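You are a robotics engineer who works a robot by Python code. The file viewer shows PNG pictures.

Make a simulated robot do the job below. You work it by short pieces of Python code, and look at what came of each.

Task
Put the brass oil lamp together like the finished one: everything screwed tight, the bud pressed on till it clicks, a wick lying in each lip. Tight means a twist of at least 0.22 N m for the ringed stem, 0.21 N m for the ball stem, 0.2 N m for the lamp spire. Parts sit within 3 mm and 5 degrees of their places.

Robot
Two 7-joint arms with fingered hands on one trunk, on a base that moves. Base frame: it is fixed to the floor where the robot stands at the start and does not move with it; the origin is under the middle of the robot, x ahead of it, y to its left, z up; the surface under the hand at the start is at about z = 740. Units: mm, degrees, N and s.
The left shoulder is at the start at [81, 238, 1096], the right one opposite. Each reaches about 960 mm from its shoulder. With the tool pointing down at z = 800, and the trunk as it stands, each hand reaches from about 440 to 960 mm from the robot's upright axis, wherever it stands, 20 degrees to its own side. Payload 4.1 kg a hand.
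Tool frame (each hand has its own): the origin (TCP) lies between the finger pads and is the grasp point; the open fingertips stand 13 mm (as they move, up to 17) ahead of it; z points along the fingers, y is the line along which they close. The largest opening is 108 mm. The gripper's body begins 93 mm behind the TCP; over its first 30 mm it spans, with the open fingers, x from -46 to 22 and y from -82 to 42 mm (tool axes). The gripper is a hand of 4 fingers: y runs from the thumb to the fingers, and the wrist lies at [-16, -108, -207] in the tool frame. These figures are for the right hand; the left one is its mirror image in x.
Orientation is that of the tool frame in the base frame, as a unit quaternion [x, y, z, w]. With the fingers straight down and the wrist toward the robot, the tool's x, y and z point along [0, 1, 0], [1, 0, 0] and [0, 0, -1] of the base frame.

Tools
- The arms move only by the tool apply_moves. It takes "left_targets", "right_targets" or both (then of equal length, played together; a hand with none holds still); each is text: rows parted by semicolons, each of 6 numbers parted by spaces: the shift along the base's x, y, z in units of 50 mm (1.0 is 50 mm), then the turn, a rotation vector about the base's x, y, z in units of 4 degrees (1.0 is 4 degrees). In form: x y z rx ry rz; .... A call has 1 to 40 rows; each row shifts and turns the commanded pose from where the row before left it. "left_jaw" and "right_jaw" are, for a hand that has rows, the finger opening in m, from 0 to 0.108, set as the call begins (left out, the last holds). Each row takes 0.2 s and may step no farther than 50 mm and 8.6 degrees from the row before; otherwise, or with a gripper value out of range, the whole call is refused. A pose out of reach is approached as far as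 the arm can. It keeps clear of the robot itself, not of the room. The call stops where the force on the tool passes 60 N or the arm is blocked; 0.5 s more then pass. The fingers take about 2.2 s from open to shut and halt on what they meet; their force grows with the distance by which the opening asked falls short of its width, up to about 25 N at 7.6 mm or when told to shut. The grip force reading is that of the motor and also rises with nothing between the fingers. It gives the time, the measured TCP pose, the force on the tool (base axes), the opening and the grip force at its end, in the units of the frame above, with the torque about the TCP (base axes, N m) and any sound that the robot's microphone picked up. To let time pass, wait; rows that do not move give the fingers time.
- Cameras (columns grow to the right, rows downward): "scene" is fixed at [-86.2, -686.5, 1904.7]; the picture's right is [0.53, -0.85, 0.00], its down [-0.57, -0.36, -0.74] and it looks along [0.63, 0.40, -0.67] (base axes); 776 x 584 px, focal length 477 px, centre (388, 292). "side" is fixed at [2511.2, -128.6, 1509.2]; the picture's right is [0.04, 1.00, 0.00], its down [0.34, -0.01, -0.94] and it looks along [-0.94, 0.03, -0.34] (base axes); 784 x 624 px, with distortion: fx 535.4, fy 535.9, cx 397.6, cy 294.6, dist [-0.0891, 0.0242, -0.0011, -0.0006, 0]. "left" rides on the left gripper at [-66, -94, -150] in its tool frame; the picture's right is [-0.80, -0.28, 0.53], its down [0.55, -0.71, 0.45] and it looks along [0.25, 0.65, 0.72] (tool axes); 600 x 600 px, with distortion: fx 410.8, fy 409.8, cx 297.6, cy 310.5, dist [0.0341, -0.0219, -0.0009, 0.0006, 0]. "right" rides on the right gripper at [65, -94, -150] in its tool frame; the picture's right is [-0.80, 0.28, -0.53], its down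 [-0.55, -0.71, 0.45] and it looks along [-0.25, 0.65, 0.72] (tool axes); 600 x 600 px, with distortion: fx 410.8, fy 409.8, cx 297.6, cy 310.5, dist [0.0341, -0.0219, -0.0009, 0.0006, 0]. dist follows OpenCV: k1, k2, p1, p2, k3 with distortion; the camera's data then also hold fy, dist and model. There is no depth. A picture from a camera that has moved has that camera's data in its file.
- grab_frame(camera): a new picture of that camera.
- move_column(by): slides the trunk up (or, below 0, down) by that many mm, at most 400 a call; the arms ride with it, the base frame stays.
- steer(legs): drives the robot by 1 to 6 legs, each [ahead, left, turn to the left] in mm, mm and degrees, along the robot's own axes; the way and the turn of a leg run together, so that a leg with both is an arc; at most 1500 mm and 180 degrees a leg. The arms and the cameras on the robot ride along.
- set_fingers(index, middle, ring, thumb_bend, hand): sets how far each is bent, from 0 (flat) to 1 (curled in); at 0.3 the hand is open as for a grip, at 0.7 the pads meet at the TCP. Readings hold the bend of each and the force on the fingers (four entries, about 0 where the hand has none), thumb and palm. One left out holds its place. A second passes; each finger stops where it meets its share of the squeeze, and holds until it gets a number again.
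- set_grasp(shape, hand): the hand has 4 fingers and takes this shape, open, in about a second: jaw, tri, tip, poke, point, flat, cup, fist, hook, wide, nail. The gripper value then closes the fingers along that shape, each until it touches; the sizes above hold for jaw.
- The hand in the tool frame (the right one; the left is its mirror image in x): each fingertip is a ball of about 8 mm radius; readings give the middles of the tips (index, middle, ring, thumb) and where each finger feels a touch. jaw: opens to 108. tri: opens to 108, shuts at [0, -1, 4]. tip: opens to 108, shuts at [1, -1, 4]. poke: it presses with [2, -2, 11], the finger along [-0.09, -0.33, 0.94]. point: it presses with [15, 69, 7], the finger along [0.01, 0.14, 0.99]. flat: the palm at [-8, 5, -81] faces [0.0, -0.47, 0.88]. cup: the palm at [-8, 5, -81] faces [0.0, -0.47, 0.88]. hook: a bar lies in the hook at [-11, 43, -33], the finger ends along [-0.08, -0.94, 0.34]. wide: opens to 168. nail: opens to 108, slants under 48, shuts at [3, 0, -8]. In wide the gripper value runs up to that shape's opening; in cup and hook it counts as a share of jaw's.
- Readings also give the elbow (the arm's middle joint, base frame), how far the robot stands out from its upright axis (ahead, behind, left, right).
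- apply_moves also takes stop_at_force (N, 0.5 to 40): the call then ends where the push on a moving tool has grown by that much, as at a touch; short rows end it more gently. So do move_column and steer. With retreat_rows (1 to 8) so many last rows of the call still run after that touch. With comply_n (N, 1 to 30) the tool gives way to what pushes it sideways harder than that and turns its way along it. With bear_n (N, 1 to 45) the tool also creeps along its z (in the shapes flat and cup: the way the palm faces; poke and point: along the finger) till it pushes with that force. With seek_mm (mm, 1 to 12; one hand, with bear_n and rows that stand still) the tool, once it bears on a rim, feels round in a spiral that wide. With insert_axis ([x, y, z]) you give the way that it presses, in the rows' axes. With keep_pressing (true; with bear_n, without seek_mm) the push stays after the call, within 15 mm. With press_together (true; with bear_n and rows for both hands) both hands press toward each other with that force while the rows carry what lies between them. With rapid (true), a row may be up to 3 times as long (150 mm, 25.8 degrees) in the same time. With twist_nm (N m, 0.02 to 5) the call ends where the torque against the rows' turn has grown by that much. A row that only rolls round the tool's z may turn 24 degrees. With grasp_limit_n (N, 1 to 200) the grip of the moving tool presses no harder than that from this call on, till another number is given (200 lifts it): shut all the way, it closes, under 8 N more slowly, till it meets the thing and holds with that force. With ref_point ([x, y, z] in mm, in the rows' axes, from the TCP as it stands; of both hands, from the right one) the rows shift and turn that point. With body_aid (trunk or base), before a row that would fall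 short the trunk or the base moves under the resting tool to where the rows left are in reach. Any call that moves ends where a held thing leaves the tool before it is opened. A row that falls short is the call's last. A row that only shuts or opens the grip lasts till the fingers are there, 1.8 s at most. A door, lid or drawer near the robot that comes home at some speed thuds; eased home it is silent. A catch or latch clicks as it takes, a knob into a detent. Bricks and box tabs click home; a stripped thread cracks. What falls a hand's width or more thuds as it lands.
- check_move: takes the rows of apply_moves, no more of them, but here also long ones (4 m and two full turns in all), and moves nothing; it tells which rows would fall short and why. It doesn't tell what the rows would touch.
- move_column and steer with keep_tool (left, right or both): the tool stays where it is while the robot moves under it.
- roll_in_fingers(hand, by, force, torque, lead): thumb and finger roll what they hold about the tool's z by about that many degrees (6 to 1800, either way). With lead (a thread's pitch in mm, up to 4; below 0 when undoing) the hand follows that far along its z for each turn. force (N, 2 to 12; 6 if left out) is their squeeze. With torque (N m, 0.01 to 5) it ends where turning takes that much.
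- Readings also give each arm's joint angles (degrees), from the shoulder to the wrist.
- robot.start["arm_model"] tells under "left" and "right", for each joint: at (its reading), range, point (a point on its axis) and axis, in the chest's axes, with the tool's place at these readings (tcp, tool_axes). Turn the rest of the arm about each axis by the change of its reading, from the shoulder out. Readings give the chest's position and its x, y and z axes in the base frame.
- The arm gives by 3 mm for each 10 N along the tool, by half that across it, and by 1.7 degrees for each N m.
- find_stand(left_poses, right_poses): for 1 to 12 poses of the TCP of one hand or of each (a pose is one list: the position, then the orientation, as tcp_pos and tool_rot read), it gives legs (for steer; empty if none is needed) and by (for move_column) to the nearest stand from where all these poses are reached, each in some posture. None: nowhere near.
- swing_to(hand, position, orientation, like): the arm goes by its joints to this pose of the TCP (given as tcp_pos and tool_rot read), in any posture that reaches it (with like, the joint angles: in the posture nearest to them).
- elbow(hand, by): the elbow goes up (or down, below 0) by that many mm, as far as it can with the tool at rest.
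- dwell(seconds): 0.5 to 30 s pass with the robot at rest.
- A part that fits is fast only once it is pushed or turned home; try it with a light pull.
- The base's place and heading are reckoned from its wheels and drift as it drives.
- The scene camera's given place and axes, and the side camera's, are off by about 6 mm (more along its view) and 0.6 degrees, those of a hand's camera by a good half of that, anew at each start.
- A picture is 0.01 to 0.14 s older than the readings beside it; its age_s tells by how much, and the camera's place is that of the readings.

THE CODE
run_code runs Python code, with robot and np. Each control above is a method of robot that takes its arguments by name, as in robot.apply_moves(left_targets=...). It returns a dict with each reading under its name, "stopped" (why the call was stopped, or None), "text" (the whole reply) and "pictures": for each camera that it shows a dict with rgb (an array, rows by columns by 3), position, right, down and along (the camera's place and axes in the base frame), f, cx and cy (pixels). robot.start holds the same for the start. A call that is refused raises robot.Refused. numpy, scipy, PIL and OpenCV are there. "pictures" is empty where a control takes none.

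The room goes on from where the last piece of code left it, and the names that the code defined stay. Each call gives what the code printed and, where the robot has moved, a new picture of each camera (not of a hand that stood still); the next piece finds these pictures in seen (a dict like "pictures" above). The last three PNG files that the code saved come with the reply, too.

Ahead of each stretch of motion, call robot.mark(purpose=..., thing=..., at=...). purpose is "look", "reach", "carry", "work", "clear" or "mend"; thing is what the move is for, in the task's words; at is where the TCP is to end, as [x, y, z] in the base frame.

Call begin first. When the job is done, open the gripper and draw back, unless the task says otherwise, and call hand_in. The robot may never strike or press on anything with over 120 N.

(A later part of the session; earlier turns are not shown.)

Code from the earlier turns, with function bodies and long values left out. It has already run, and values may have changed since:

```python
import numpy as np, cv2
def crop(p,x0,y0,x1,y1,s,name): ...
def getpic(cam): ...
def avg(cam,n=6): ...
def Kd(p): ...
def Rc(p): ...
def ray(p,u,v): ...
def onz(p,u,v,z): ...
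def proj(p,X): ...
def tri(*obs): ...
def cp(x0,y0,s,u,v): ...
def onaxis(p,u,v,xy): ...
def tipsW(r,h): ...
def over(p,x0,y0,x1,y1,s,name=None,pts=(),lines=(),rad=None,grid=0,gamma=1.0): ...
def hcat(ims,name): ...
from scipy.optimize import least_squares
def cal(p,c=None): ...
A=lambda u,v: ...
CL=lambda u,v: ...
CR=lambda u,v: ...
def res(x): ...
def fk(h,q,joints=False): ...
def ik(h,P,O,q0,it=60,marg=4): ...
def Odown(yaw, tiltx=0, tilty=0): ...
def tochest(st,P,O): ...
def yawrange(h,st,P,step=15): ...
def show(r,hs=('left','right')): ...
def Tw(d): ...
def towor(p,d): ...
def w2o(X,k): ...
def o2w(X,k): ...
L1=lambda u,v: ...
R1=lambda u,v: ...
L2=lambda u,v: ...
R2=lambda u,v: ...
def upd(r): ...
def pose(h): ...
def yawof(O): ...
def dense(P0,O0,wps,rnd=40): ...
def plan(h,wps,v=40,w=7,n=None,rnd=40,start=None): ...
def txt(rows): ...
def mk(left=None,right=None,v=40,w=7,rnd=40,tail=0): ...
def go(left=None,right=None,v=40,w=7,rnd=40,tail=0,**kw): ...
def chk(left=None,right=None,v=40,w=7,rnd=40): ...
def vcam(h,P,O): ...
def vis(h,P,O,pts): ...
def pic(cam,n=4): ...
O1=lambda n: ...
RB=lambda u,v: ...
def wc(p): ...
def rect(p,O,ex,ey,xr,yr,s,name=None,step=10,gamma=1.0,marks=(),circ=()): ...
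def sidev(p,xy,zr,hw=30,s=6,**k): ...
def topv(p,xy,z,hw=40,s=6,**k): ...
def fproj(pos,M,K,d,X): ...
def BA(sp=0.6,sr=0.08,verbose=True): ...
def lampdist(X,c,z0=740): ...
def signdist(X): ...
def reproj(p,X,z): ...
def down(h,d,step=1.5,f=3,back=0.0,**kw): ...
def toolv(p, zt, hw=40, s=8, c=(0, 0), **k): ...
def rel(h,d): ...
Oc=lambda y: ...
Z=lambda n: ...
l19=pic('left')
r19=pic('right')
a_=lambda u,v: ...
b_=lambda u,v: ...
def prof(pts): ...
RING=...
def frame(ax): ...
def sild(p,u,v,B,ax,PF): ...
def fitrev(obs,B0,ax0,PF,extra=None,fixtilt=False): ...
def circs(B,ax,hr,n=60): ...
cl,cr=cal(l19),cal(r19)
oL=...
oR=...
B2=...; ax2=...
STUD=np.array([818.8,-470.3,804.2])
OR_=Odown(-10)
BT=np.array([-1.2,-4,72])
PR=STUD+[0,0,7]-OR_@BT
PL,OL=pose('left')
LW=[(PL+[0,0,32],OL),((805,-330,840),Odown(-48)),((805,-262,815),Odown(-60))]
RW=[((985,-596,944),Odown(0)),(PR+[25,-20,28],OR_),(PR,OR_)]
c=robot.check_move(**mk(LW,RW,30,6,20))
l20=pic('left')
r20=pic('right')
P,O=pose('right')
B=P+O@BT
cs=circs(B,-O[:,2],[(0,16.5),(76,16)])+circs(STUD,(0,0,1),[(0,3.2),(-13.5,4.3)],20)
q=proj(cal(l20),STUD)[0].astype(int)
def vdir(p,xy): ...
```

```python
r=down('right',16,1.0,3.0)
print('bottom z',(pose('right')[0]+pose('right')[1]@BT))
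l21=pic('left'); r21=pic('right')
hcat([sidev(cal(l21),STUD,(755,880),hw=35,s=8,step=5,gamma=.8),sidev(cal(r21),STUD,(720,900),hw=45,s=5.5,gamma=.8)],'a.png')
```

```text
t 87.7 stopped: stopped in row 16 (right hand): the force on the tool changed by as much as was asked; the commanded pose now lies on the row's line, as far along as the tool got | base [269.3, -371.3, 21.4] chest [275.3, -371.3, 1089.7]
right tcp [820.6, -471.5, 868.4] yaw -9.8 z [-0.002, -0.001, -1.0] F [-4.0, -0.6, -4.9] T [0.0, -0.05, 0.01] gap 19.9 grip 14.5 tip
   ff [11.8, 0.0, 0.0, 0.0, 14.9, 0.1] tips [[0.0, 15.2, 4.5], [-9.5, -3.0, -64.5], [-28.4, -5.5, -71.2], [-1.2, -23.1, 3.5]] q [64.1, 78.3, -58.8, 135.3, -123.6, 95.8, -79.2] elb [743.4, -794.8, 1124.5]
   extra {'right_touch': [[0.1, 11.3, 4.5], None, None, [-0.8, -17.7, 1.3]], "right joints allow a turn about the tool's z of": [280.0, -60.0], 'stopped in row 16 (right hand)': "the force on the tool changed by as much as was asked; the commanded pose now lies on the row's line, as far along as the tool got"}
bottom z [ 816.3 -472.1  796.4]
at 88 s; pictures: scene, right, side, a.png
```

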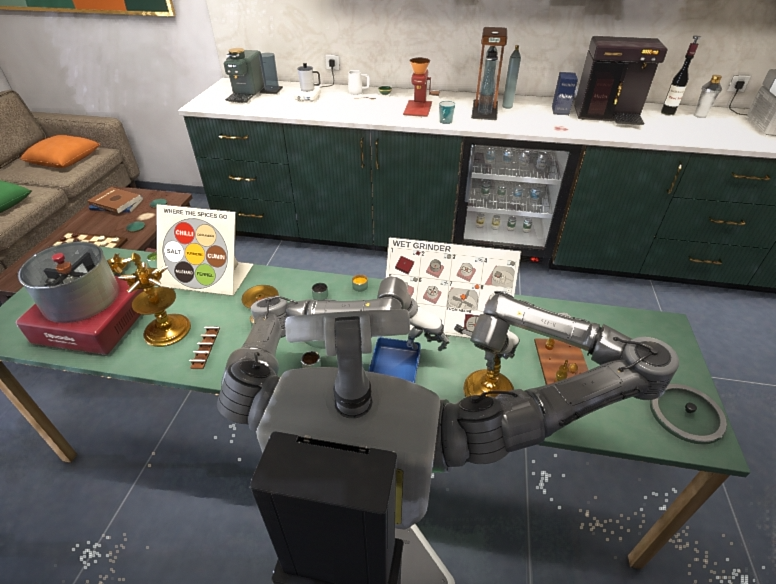

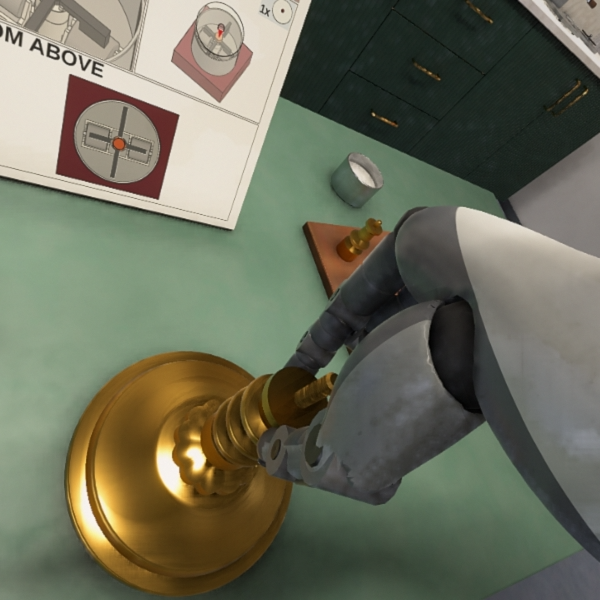

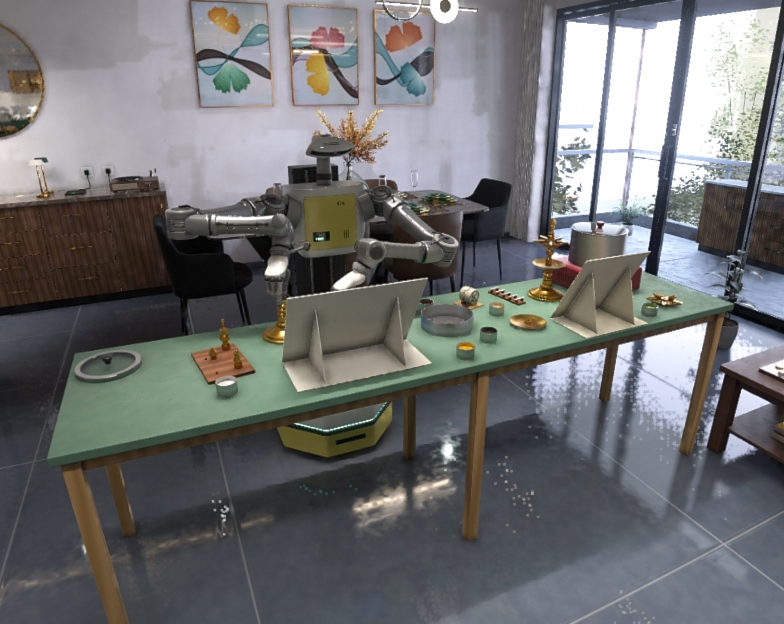

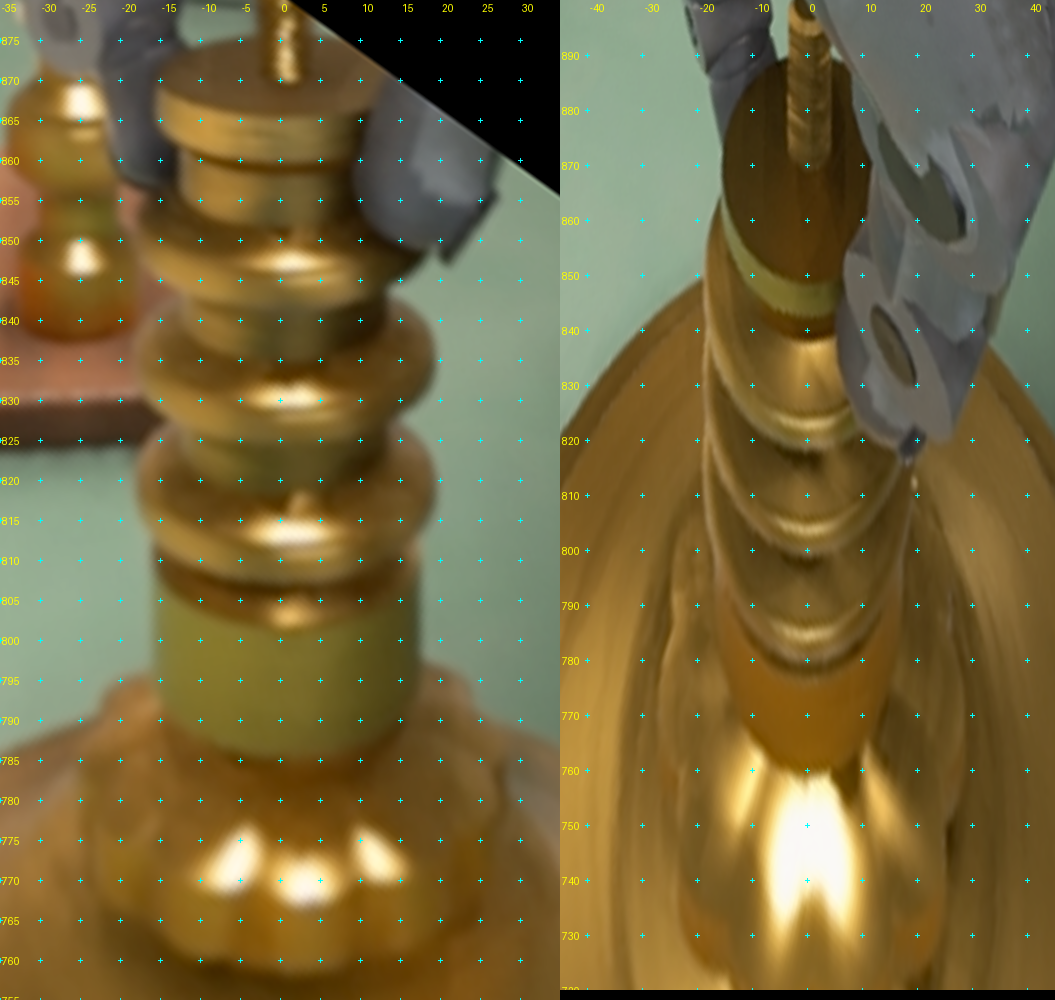

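```python
robot.mark(purpose='work',thing='ringed stem',at=[820,-471,862])
rows=[[-1.0/50,0,0,0,0,0]]+[[0]*6]*5
r=upd(robot.apply_moves(right_targets=txt(rows),bear_n=6)); show(r,['right'])
l22=pic('left')
hcat([sidev(cal(l21),STUD,(755,880),hw=35,s=8,step=5,gamma=.8),sidev(cal(l22),STUD,(755,880),hw=35,s=8,step=5,gamma=.8)],'a.png')
```

```text
t 89.0 stopped: None | base [269.3, -371.3, 21.4] chest [275.2, -371.3, 1089.8]
right tcp [820.6, -470.5, 869.2] yaw -9.8 z [0.0, 0.0, -1.0] F [-0.2, -2.5, 2.0] T [-0.04, -0.01, 0.03] gap 20.1 grip 14.2 tip
   ff [13.3, 0.0, 0.0, 0.0, 13.6, 0.0] tips [[0.1, 16.5, 4.7], [-9.5, -3.0, -64.5], [-28.4, -5.5, -71.2], [-0.9, -22.6, 2.6]] q [64.0, 78.3, -58.8, 135.5, -123.8, 95.9, -79.0] elb [740.5, -794.3, 1123.7]
   extra {'left_mean force': [0.3, 0.08, 0.15], 'right_mean force': [-0.75, -2.42, 1.02], 'right_touch': [[0.3, 10.7, 4.0], None, None, [-0.7, -17.3, 2.6]], "right joints allow a turn about the tool's z of": [280.0, -60.0]}
at 89 s; pictures: scene, side, a.png
```

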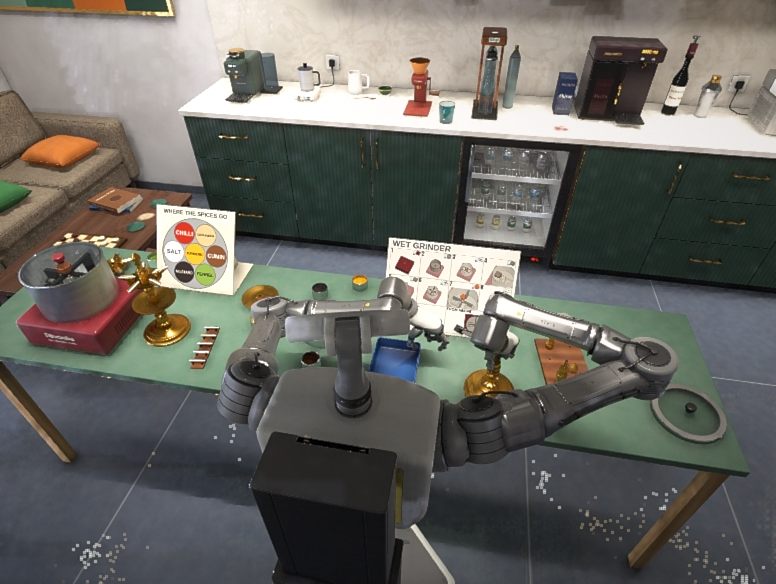

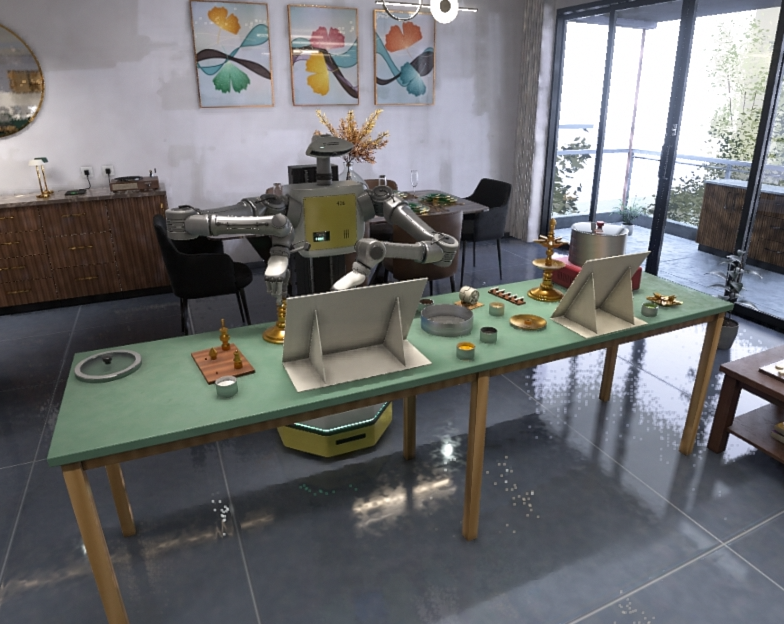

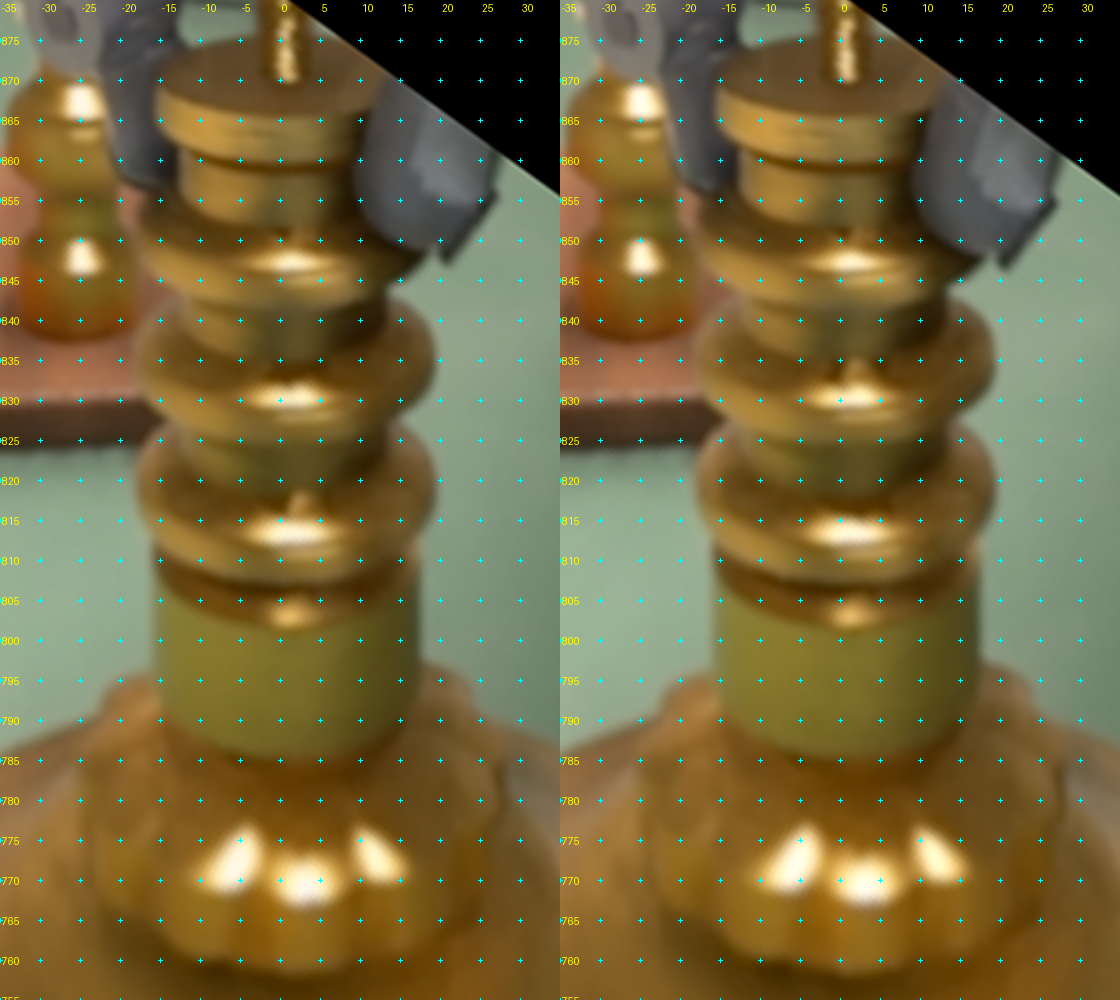

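```python
r=upd(robot.roll_in_fingers(hand='right',by=360,force=7,torque=0.3,lead=1.5)); show(r,['right']); print(r['text'][:400])
l23=pic('left')
hcat([sidev(cal(l22),STUD,(755,880),hw=35,s=8,step=5,gamma=.8),sidev(cal(l23),STUD,(755,880),hw=35,s=8,step=5,gamma=.8)],'a.png')
```

```text
t 108.9 stopped: None | base [269.3, -371.3, 21.4] chest [275.8, -370.9, 1089.8]
right tcp [817.7, -468.5, 866.3] yaw 170.0 z [0.002, -0.006, -1.0] F [-0.3, -0.8, -0.4] T [0.0, 0.0, 0.01] gap 27.4 grip 0.1 tip
   ff [0.1, 0.0, 0.0, 0.1, 0.2, 0.0] tips [[0.2, 21.2, 4.0], [-9.1, -3.3, -63.3], [-26.9, -4.5, -69.8], [-1.5, -23.4, 3.8]] q [67.5, 72.5, -74.1, 95.2, -55.5, 93.0, 65.3] elb [767.5, -762.2, 1108.8]
   extra {'left_mean force': [-0.11, -0.09, 0.07], 'right_mean force': [0.83, -0.38, -0.1], 'fingers rolled': 360.0, 'strokes': 3}
clock: 108.9
left_tcp_pos: [806.6, -264.6, 815.5]
left_tool_rot: [0.966, 0.26, 0.0, 0.002]
left_contact_force: [-1.1, 0.0, 0.3]
left_mean force: [-0.11, -0.09, 0.07]
left_torque: [0.0, -0.01, 0.0]
left_finger_gap: 59.7
left_grasp_force: 0.1
left_shape: nail
left_bend: [0.5, 0.93, 0.95, 0.4]
left_finger forces: [0.0, 0.0, 0.0, 0.0, 0.0, 0.1]
left_fingertips: [[-0.6, 38.2, -2.2], [9.7, -4.6, -50.8],
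at 109 s; pictures: scene, right, side, a.png
```

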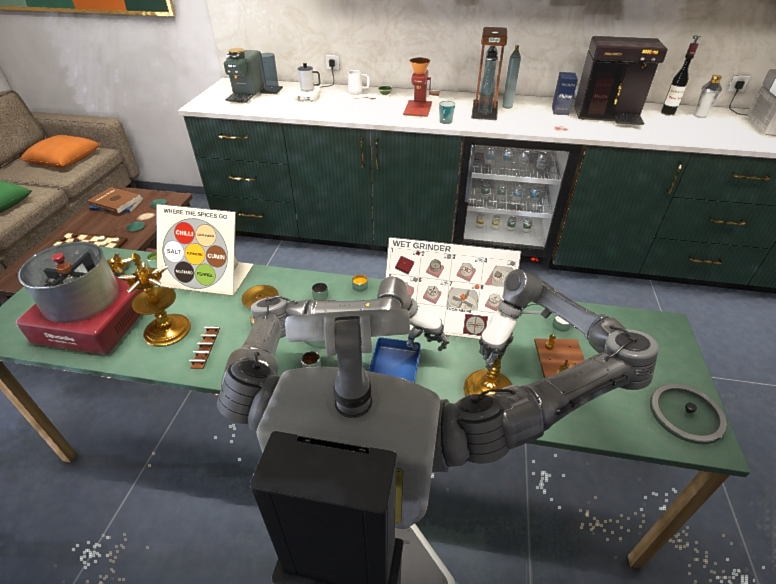

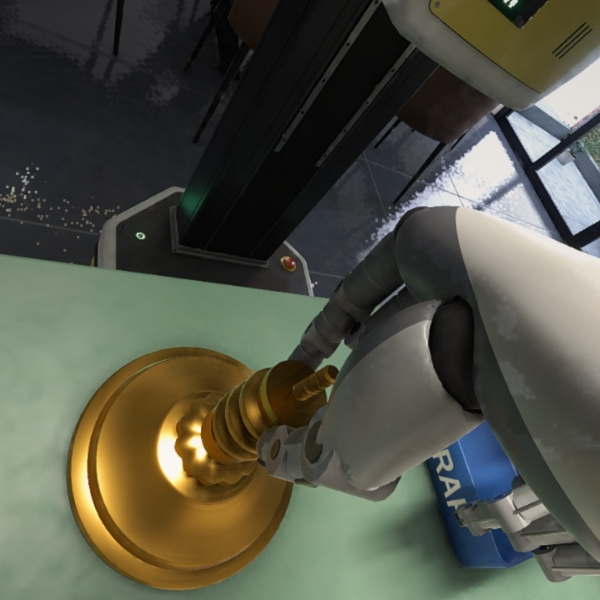

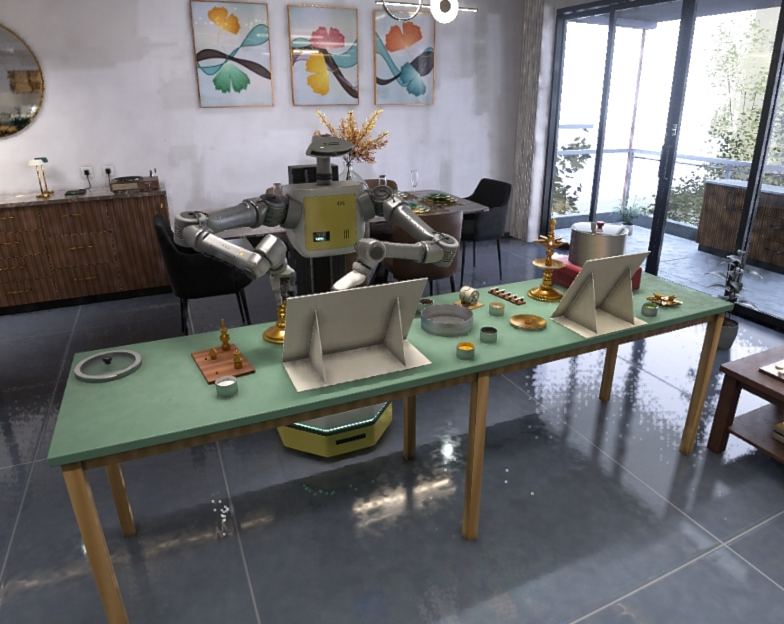

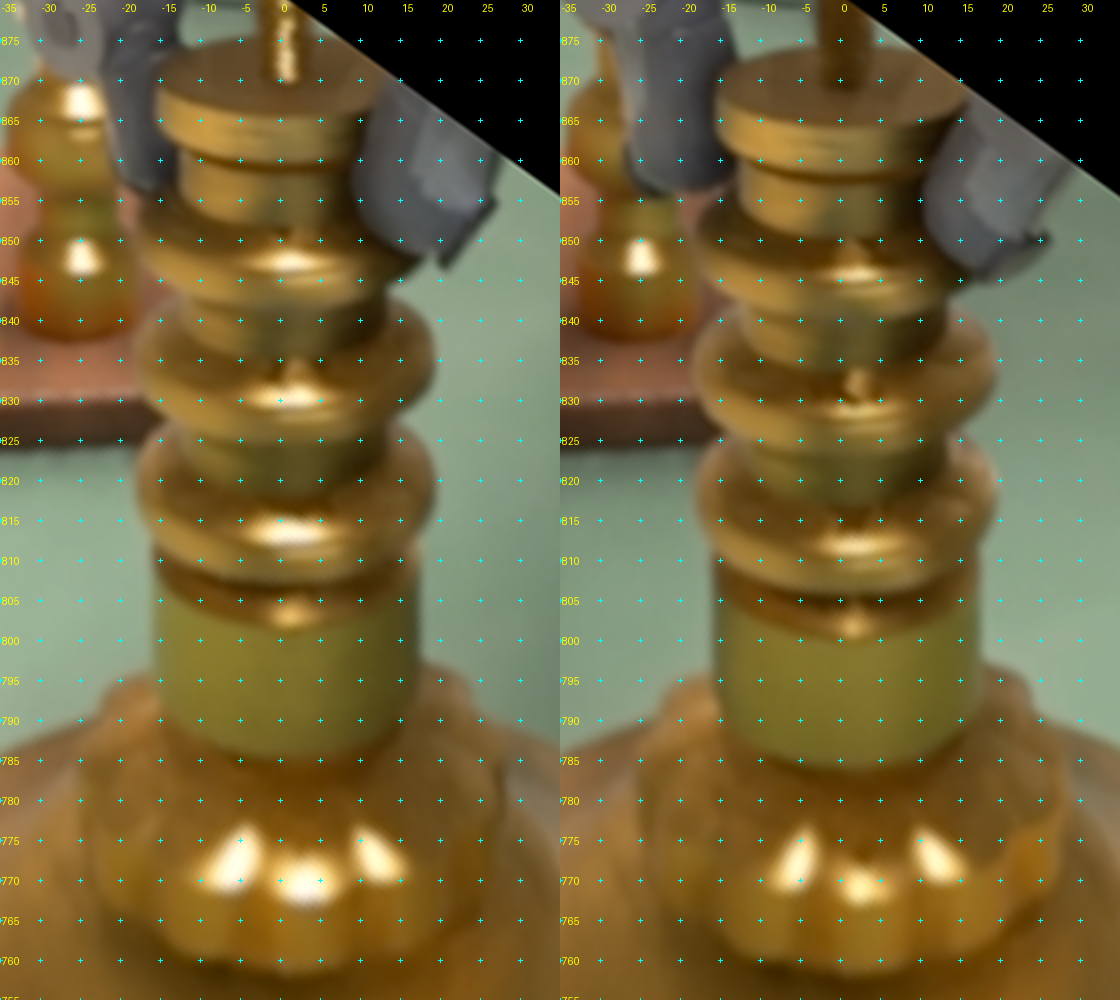

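```python
r=upd(robot.roll_in_fingers(hand='right',by=1080,force=8,torque=0.28,lead=1.4)); show(r,['right']); print([l for l in r['text'].split('\n') if not l.startswith(('left_','right_'))])
l24=pic('left')
hcat([sidev(cal(l23),STUD,(755,880),hw=35,s=8,step=5,gamma=.8),sidev(cal(l24),STUD,(755,880),hw=35,s=8,step=5,gamma=.8)],'a.png')
```

```text
t 170.5 stopped: None | base [269.3, -371.3, 21.4] chest [276.0, -370.4, 1093.4]
right tcp [817.7, -468.6, 861.2] yaw 89.1 z [-0.02, -0.01, -1.0] F [-0.8, -0.2, -0.6] T [-0.01, 0.05, -0.05] gap 33.8 grip 0.0 tip
   ff [0.0, 0.0, 0.1, 0.0, 0.0, 0.0] tips [[0.6, 24.9, 4.4], [-8.9, -4.0, -52.5], [-27.2, -6.5, -61.1], [-2.1, -24.4, 3.1]] q [54.7, 92.0, -68.6, 114.1, -60.8, 43.7, 131.7] elb [676.8, -857.7, 1148.5]
   extra {'left_mean force': [-0.03, 0.14, -0.03], 'right_mean force': [0.13, -0.39, 0.33], 'fingers rolled': 980.0, 'strokes': 6}
['clock: 170.5', 'trunk travel left (down, up): [-598.0, 342.0]', 'robot x, y, heading: [269.3, -371.3, 21.4]', 'stands out: [590.0, 289.0, 403.0, 681.0]', 'chest position: [276.0, -370.4, 1093.4]', 'chest axes: [[0.9316, 0.3636, -0.0038], [-0.3636, 0.9316, 0.0016], [0.0041, -0.0001, 1.0]]', 'fingers rolled: 980.0', 'strokes: 6']
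at 171 s; pictures: scene, right, side, a.png
```

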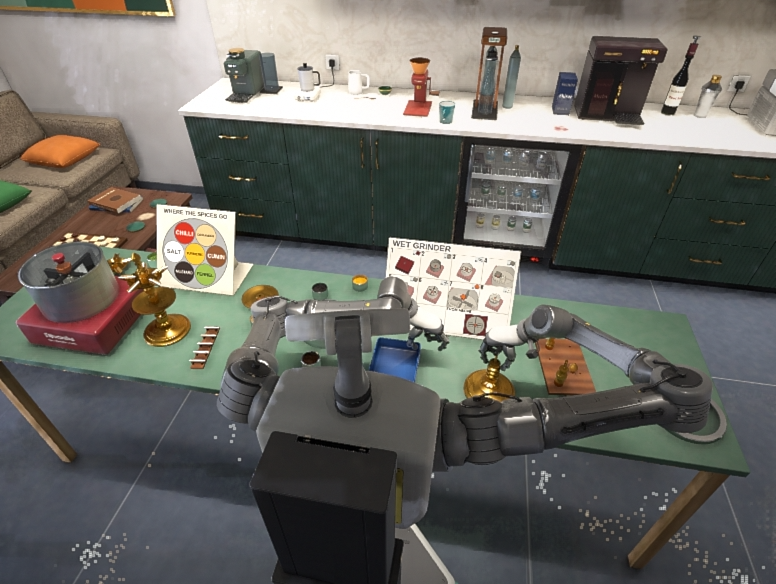

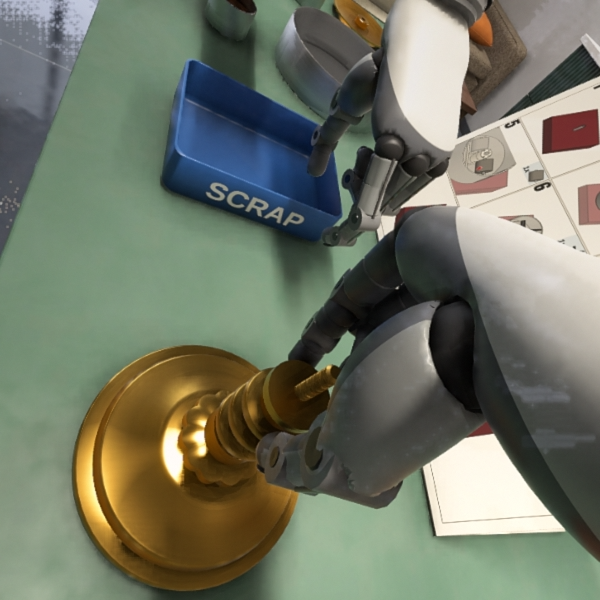

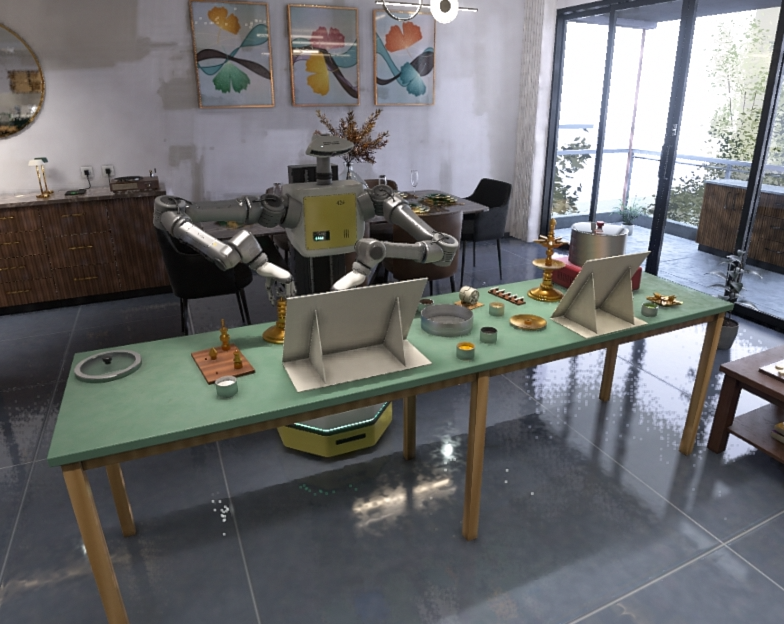

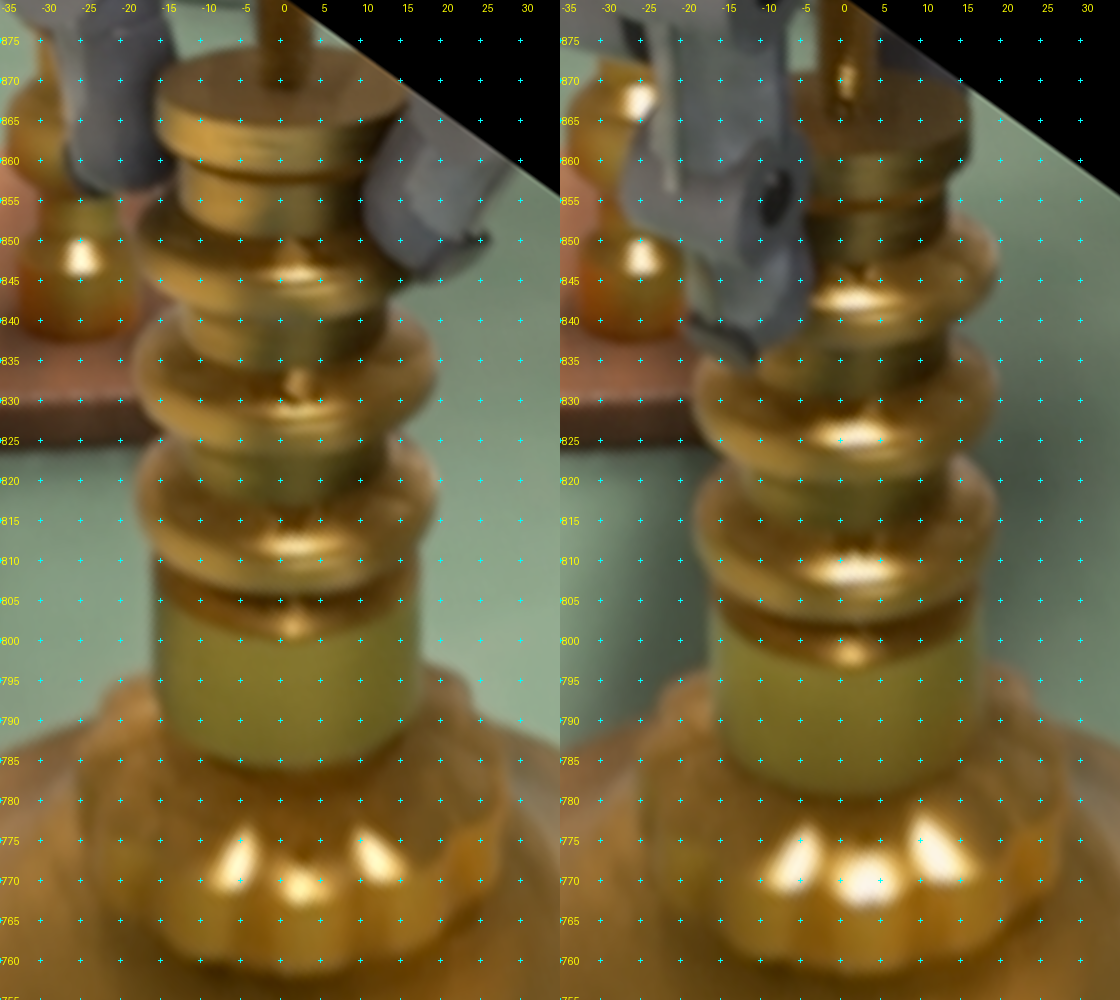

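```python
def spin(h,deg,step,dz=0.0,ease=True):
    # rows that roll about the tool's own z; deg>0 is clockwise seen from above (tightening)
    z=pose(h)[1][:,2]; n=int(np.ceil(abs(deg)/step))+(1 if ease else 0); w=np.ones(n)
    if ease and n>3: w[0]=.45; w[-1]=.55
    w=w/w.sum(); return np.array([[*(z*dz*k/50),*(z*deg*k/4)] for k in w])
AX=np.array([818.3,-470.3])
r=go(right=[((AX[0],AX[1],867.5),Odown(89))],v=5,w=2,right_jaw=0.044)
r=upd(robot.apply_moves(right_targets=txt(spin('right',-275,22)))); show(r,['right'])
```

```text
t 171.5 stopped: None | base [269.3, -371.3, 21.4] chest [275.9, -370.5, 1093.4]
right tcp [819.3, -471.9, 869.0] yaw 89.2 z [0.002, -0.004, -1.0] F [0.2, -0.4, 0.3] T [0.0, -0.01, 0.01] gap 41.9 grip 0.0 tip
   ff [0.0, 0.1, 0.0, 0.1, 0.0, 0.1] tips [[-0.1, 29.6, 4.6], [-9.7, -4.4, -50.7], [-27.2, -6.5, -61.1], [-2.9, -29.7, 3.0]] q [54.5, 93.2, -68.1, 114.9, -60.6, 42.9, 131.1] elb [668.9, -864.3, 1150.9]
   extra {"right joints allow a turn about the tool's z of": [20.0, -320.0]}
t 175.4 stopped: None | base [269.3, -371.3, 21.4] chest [275.4, -370.7, 1090.5]
right tcp [818.3, -470.9, 867.2] yaw 4.2 z [0.007, -0.001, -1.0] F [0.3, -0.9, 0.3] T [-0.05, 0.0, 0.01] gap 43.8 grip 0.1 tip
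   ff [0.0, 0.0, 0.0, 0.0, 0.1, 0.1] tips [[-0.1, 29.6, 4.6], [-9.6, -3.9, -50.3], [-27.2, -6.5, -61.1], [-2.9, -29.7, 3.0]] q [101.3, 83.8, -106.1, 137.0, -125.4, 69.0, -78.9] elb [723.8, -782.1, 1242.3]
   extra {"right joints allow a turn about the tool's z of": [290.0, -40.0]}
at 175 s; pictures: scene, right, side
```

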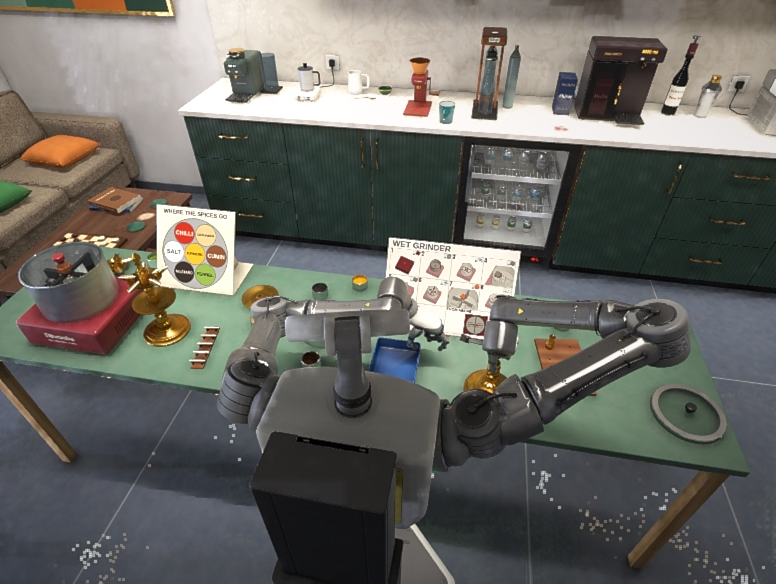

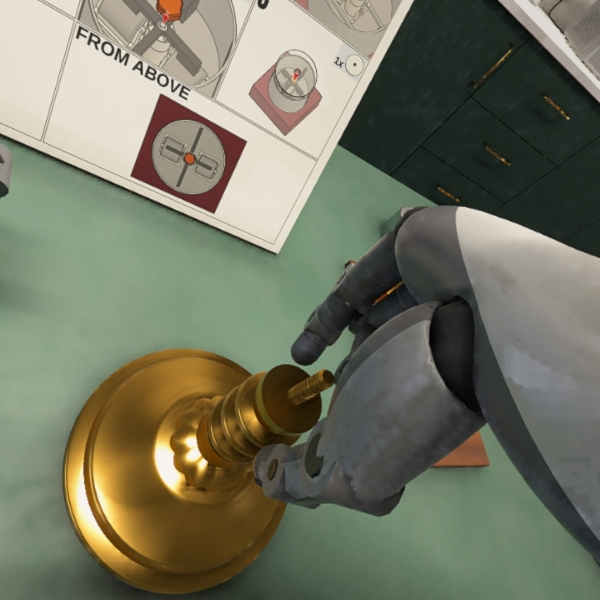

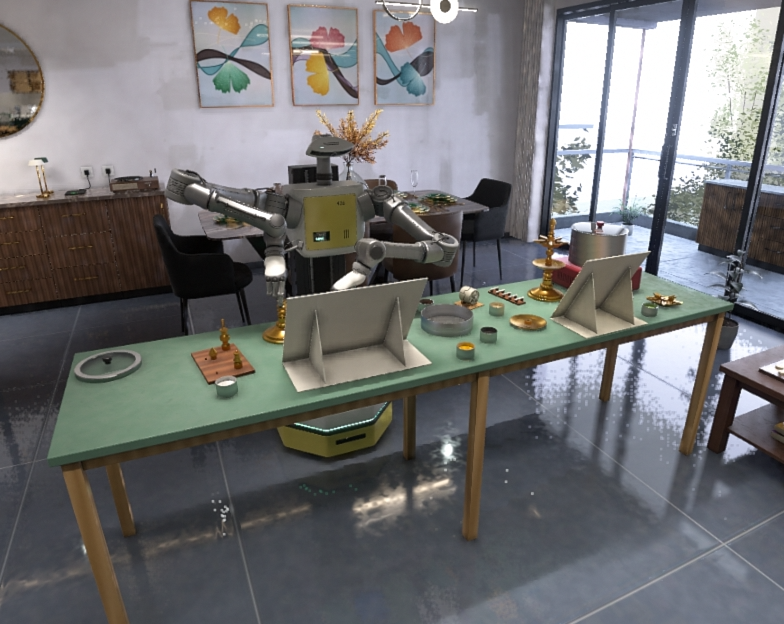

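```python
r25=pic('right')
r=upd(robot.apply_moves(right_targets=Z(5),right_jaw=0.0,grasp_limit_n=24)); show(r,['right'])
r=upd(robot.apply_moves(right_targets=txt(spin('right',260,7,dz=0.9)),twist_nm=0.14)); show(r,['right'])
```

```text
t 177.9 stopped: None | base [269.3, -371.3, 21.4] chest [275.5, -371.2, 1090.5]
right tcp [818.8, -471.7, 866.8] yaw 4.2 z [0.007, -0.001, -1.0] F [-1.3, -2.6, -0.2] T [-0.01, 0.0, -0.02] gap 21.4 grip 24.1 tip
   ff [22.3, 0.0, 0.1, 0.0, 23.1, 0.0] tips [[0.1, 17.3, 4.8], [-9.7, -3.4, -63.2], [-26.7, -3.5, -70.3], [-1.1, -20.8, 3.5]] q [101.2, 83.7, -106.2, 137.0, -125.5, 69.1, -78.8] elb [723.8, -782.1, 1242.3]
   extra {'left_mean force': [-0.03, 0.07, 0.02], 'right_mean force': [-0.62, -1.01, 0.12], 'right_touch': [[1.0, 14.3, 3.4], None, None, [0.3, -15.6, 2.5]], "right joints allow a turn about the tool's z of": [290.0, -40.0]}
t 184.9 stopped: stopped in row 29 (right hand): the torque grew by the amount asked; the commanded pose is now the measured one | base [269.4, -371.4, 21.4] chest [275.9, -370.3, 1090.1]
right tcp [816.4, -468.2, 865.5] yaw 179.1 z [0.0, 0.008, -1.0] F [-0.6, 3.3, 0.6] T [0.0, 0.03, 0.03] gap 20.4 grip 23.8 tip
   ff [22.2, 0.1, 0.0, 0.0, 21.9, 0.1] tips [[1.4, 18.5, 3.5], [-9.2, -1.4, -63.7], [-26.7, -3.5, -70.3], [-0.9, -20.4, 3.1]] q [85.8, 72.5, -100.2, 95.9, -48.8, 87.0, 51.2] elb [773.9, -736.1, 1176.1]
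   extra {'right_touch': [[0.7, 14.1, 2.4], None, None, [-0.3, -15.2, 1.8]], "right joints allow a turn about the tool's z of": [110.0, -230.0], 'stopped in row 29 (right hand)': 'the torque grew by the amount asked; the commanded pose is now the measured one'}
at 185 s; pictures: scene, right, side
```

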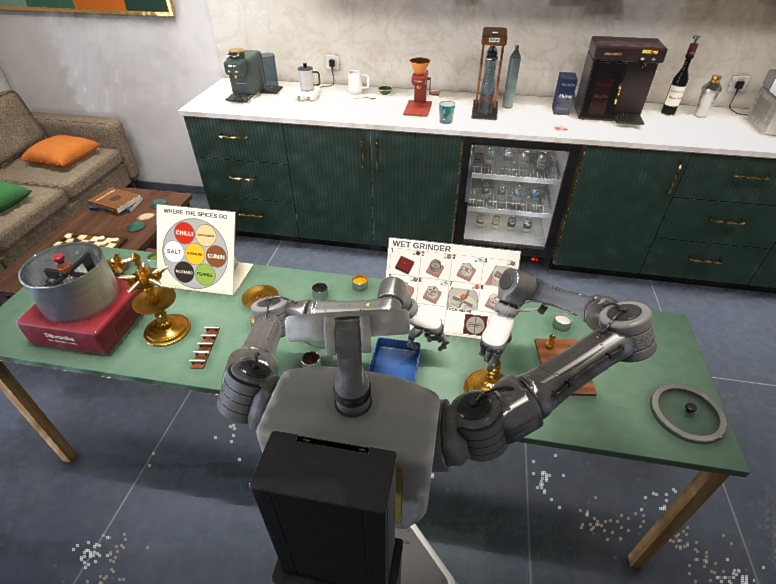

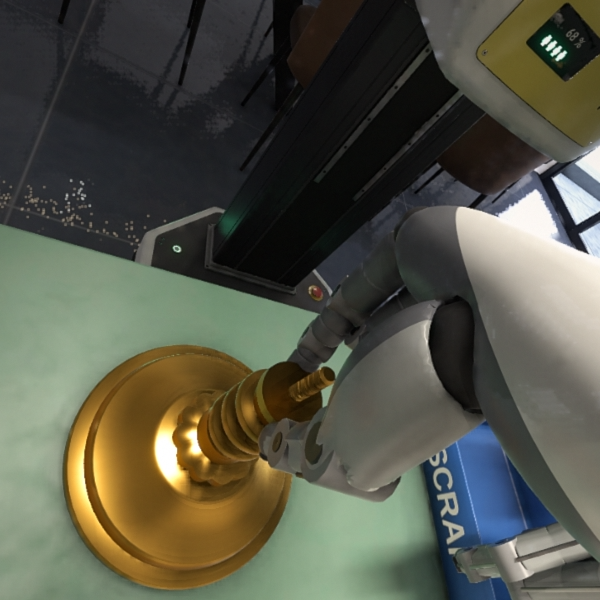

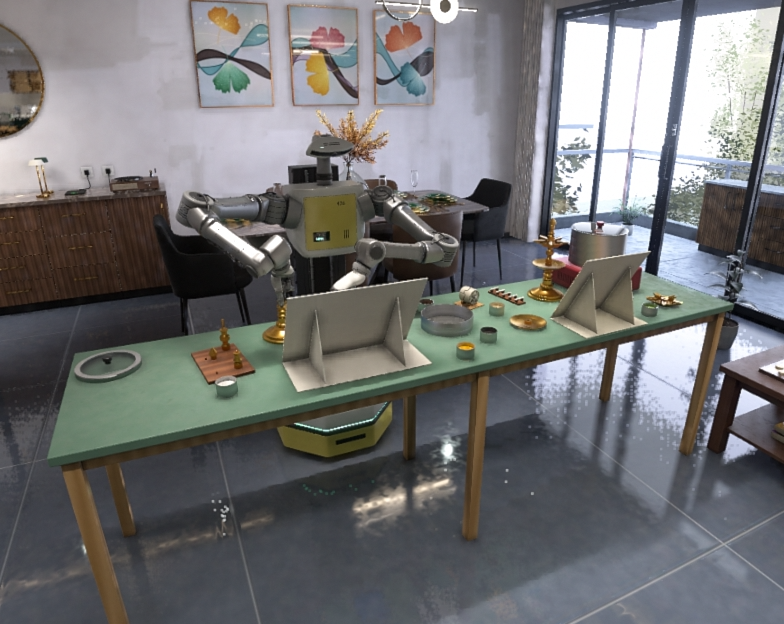

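```python
l26=pic('left')
r=upd(robot.apply_moves(right_targets=txt(spin('right',60,2,ease=False)),twist_nm=0.27)); show(r,['right'])
l27=pic('left')
hcat([sidev(cal(p),STUD,(745,830),hw=35,s=7,step=5,gamma=.8) for p in (l24,l26,l27)],'a.png')
```

```text
t 189.3 stopped: stopped in row 10 (right hand): the torque grew by the amount asked; the commanded pose is now the measured one | base [269.3, -371.3, 21.4] chest [275.8, -370.6, 1090.9]
right tcp [817.5, -467.2, 865.3] yaw 162.9 z [0.004, 0.005, -1.0] F [1.0, 2.9, 0.4] T [0.03, 0.02, 0.18] gap 20.7 grip 24.1 tip
   ff [21.7, 0.0, 0.2, 0.0, 23.7, 0.0] tips [[0.3, 18.2, 3.4], [-9.2, -1.4, -63.7], [-26.7, -3.5, -70.3], [-0.5, -21.2, 2.8]] q [83.9, 76.3, -99.7, 97.6, -44.9, 79.6, 61.6] elb [760.2, -761.9, 1176.2]
   extra {'right_touch': [[2.1, 13.1, 3.4], None, None, [0.1, -15.6, 2.1]], "right joints allow a turn about the tool's z of": [90.0, -250.0], 'stopped in row 10 (right hand)': 'the torque grew by the amount asked; the commanded pose is now the measured one'}
at 189 s; pictures: scene, right, side, a.png
```

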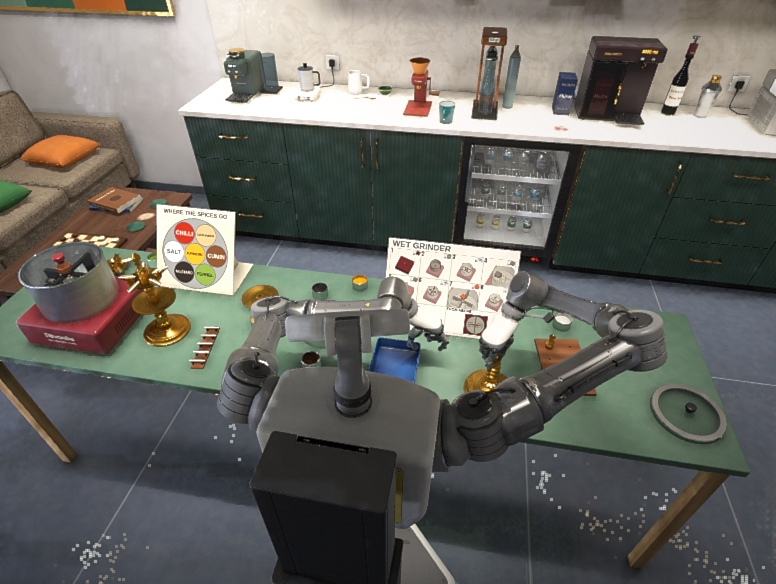

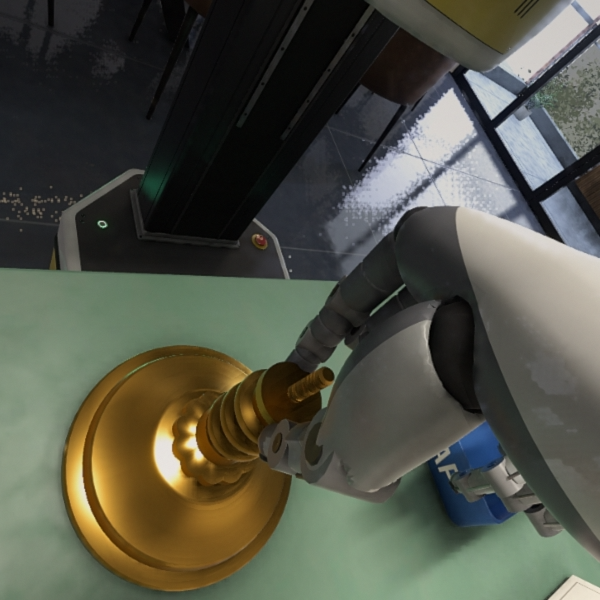

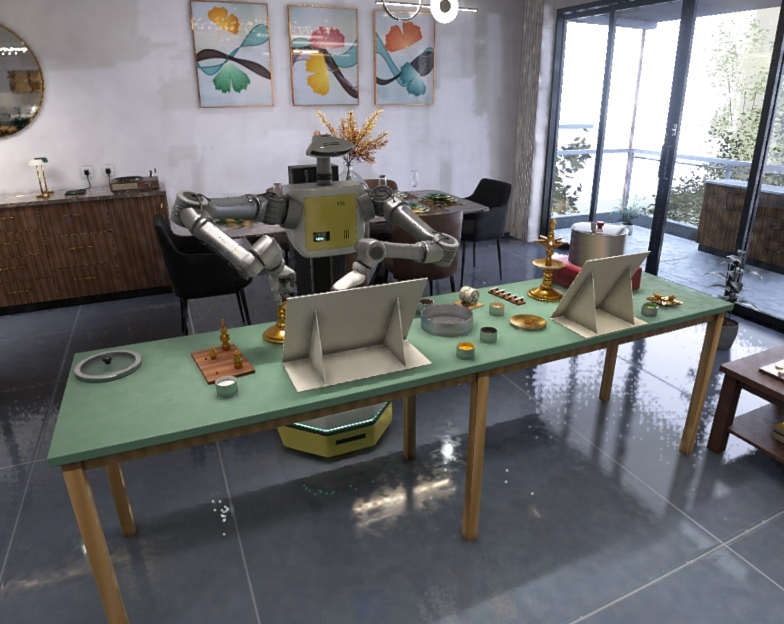

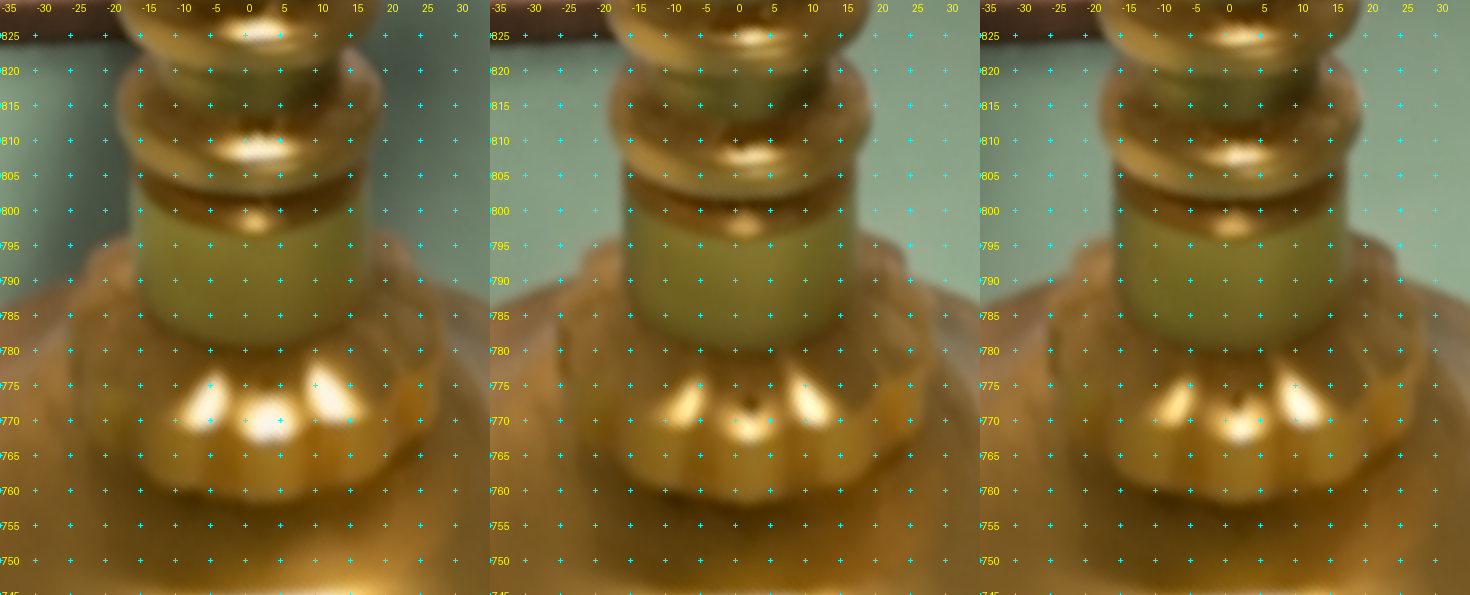

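```python
def tq(h,n=3):
    v=[upd(robot.dwell(seconds=0.5))[h+'_torque'][2] for i in range(n)]; return v
r=upd(robot.apply_moves(right_targets=txt(np.vstack([spin('right',6,1.2,ease=False),np.zeros((1,6))])),twist_nm=0.17)); show(r,['right'])
print(tq('right',2))
```

```text
t 191.4 stopped: None | base [269.3, -371.3, 21.4] chest [276.3, -370.1, 1090.9]
right tcp [817.0, -466.2, 865.9] yaw 156.8 z [0.003, 0.007, -1.0] F [0.5, 5.0, 0.0] T [0.04, 0.06, 0.31] gap 21.1 grip 23.4 tip
   ff [21.5, 0.0, 0.0, 0.1, 24.4, 0.1] tips [[3.5, 17.2, 4.1], [-9.2, -1.4, -63.7], [-26.7, -3.5, -70.3], [-0.5, -21.2, 2.8]] q [83.3, 77.9, -99.5, 98.8, -43.8, 76.3, 65.5] elb [753.6, -768.6, 1173.1]
   extra {'right_touch': [[3.3, 13.0, 3.0], None, None, [0.8, -16.2, 2.2]], "right joints allow a turn about the tool's z of": [80.0, -250.0]}
[0.3, 0.32]
at 192 s; pictures: scene, right, side
```

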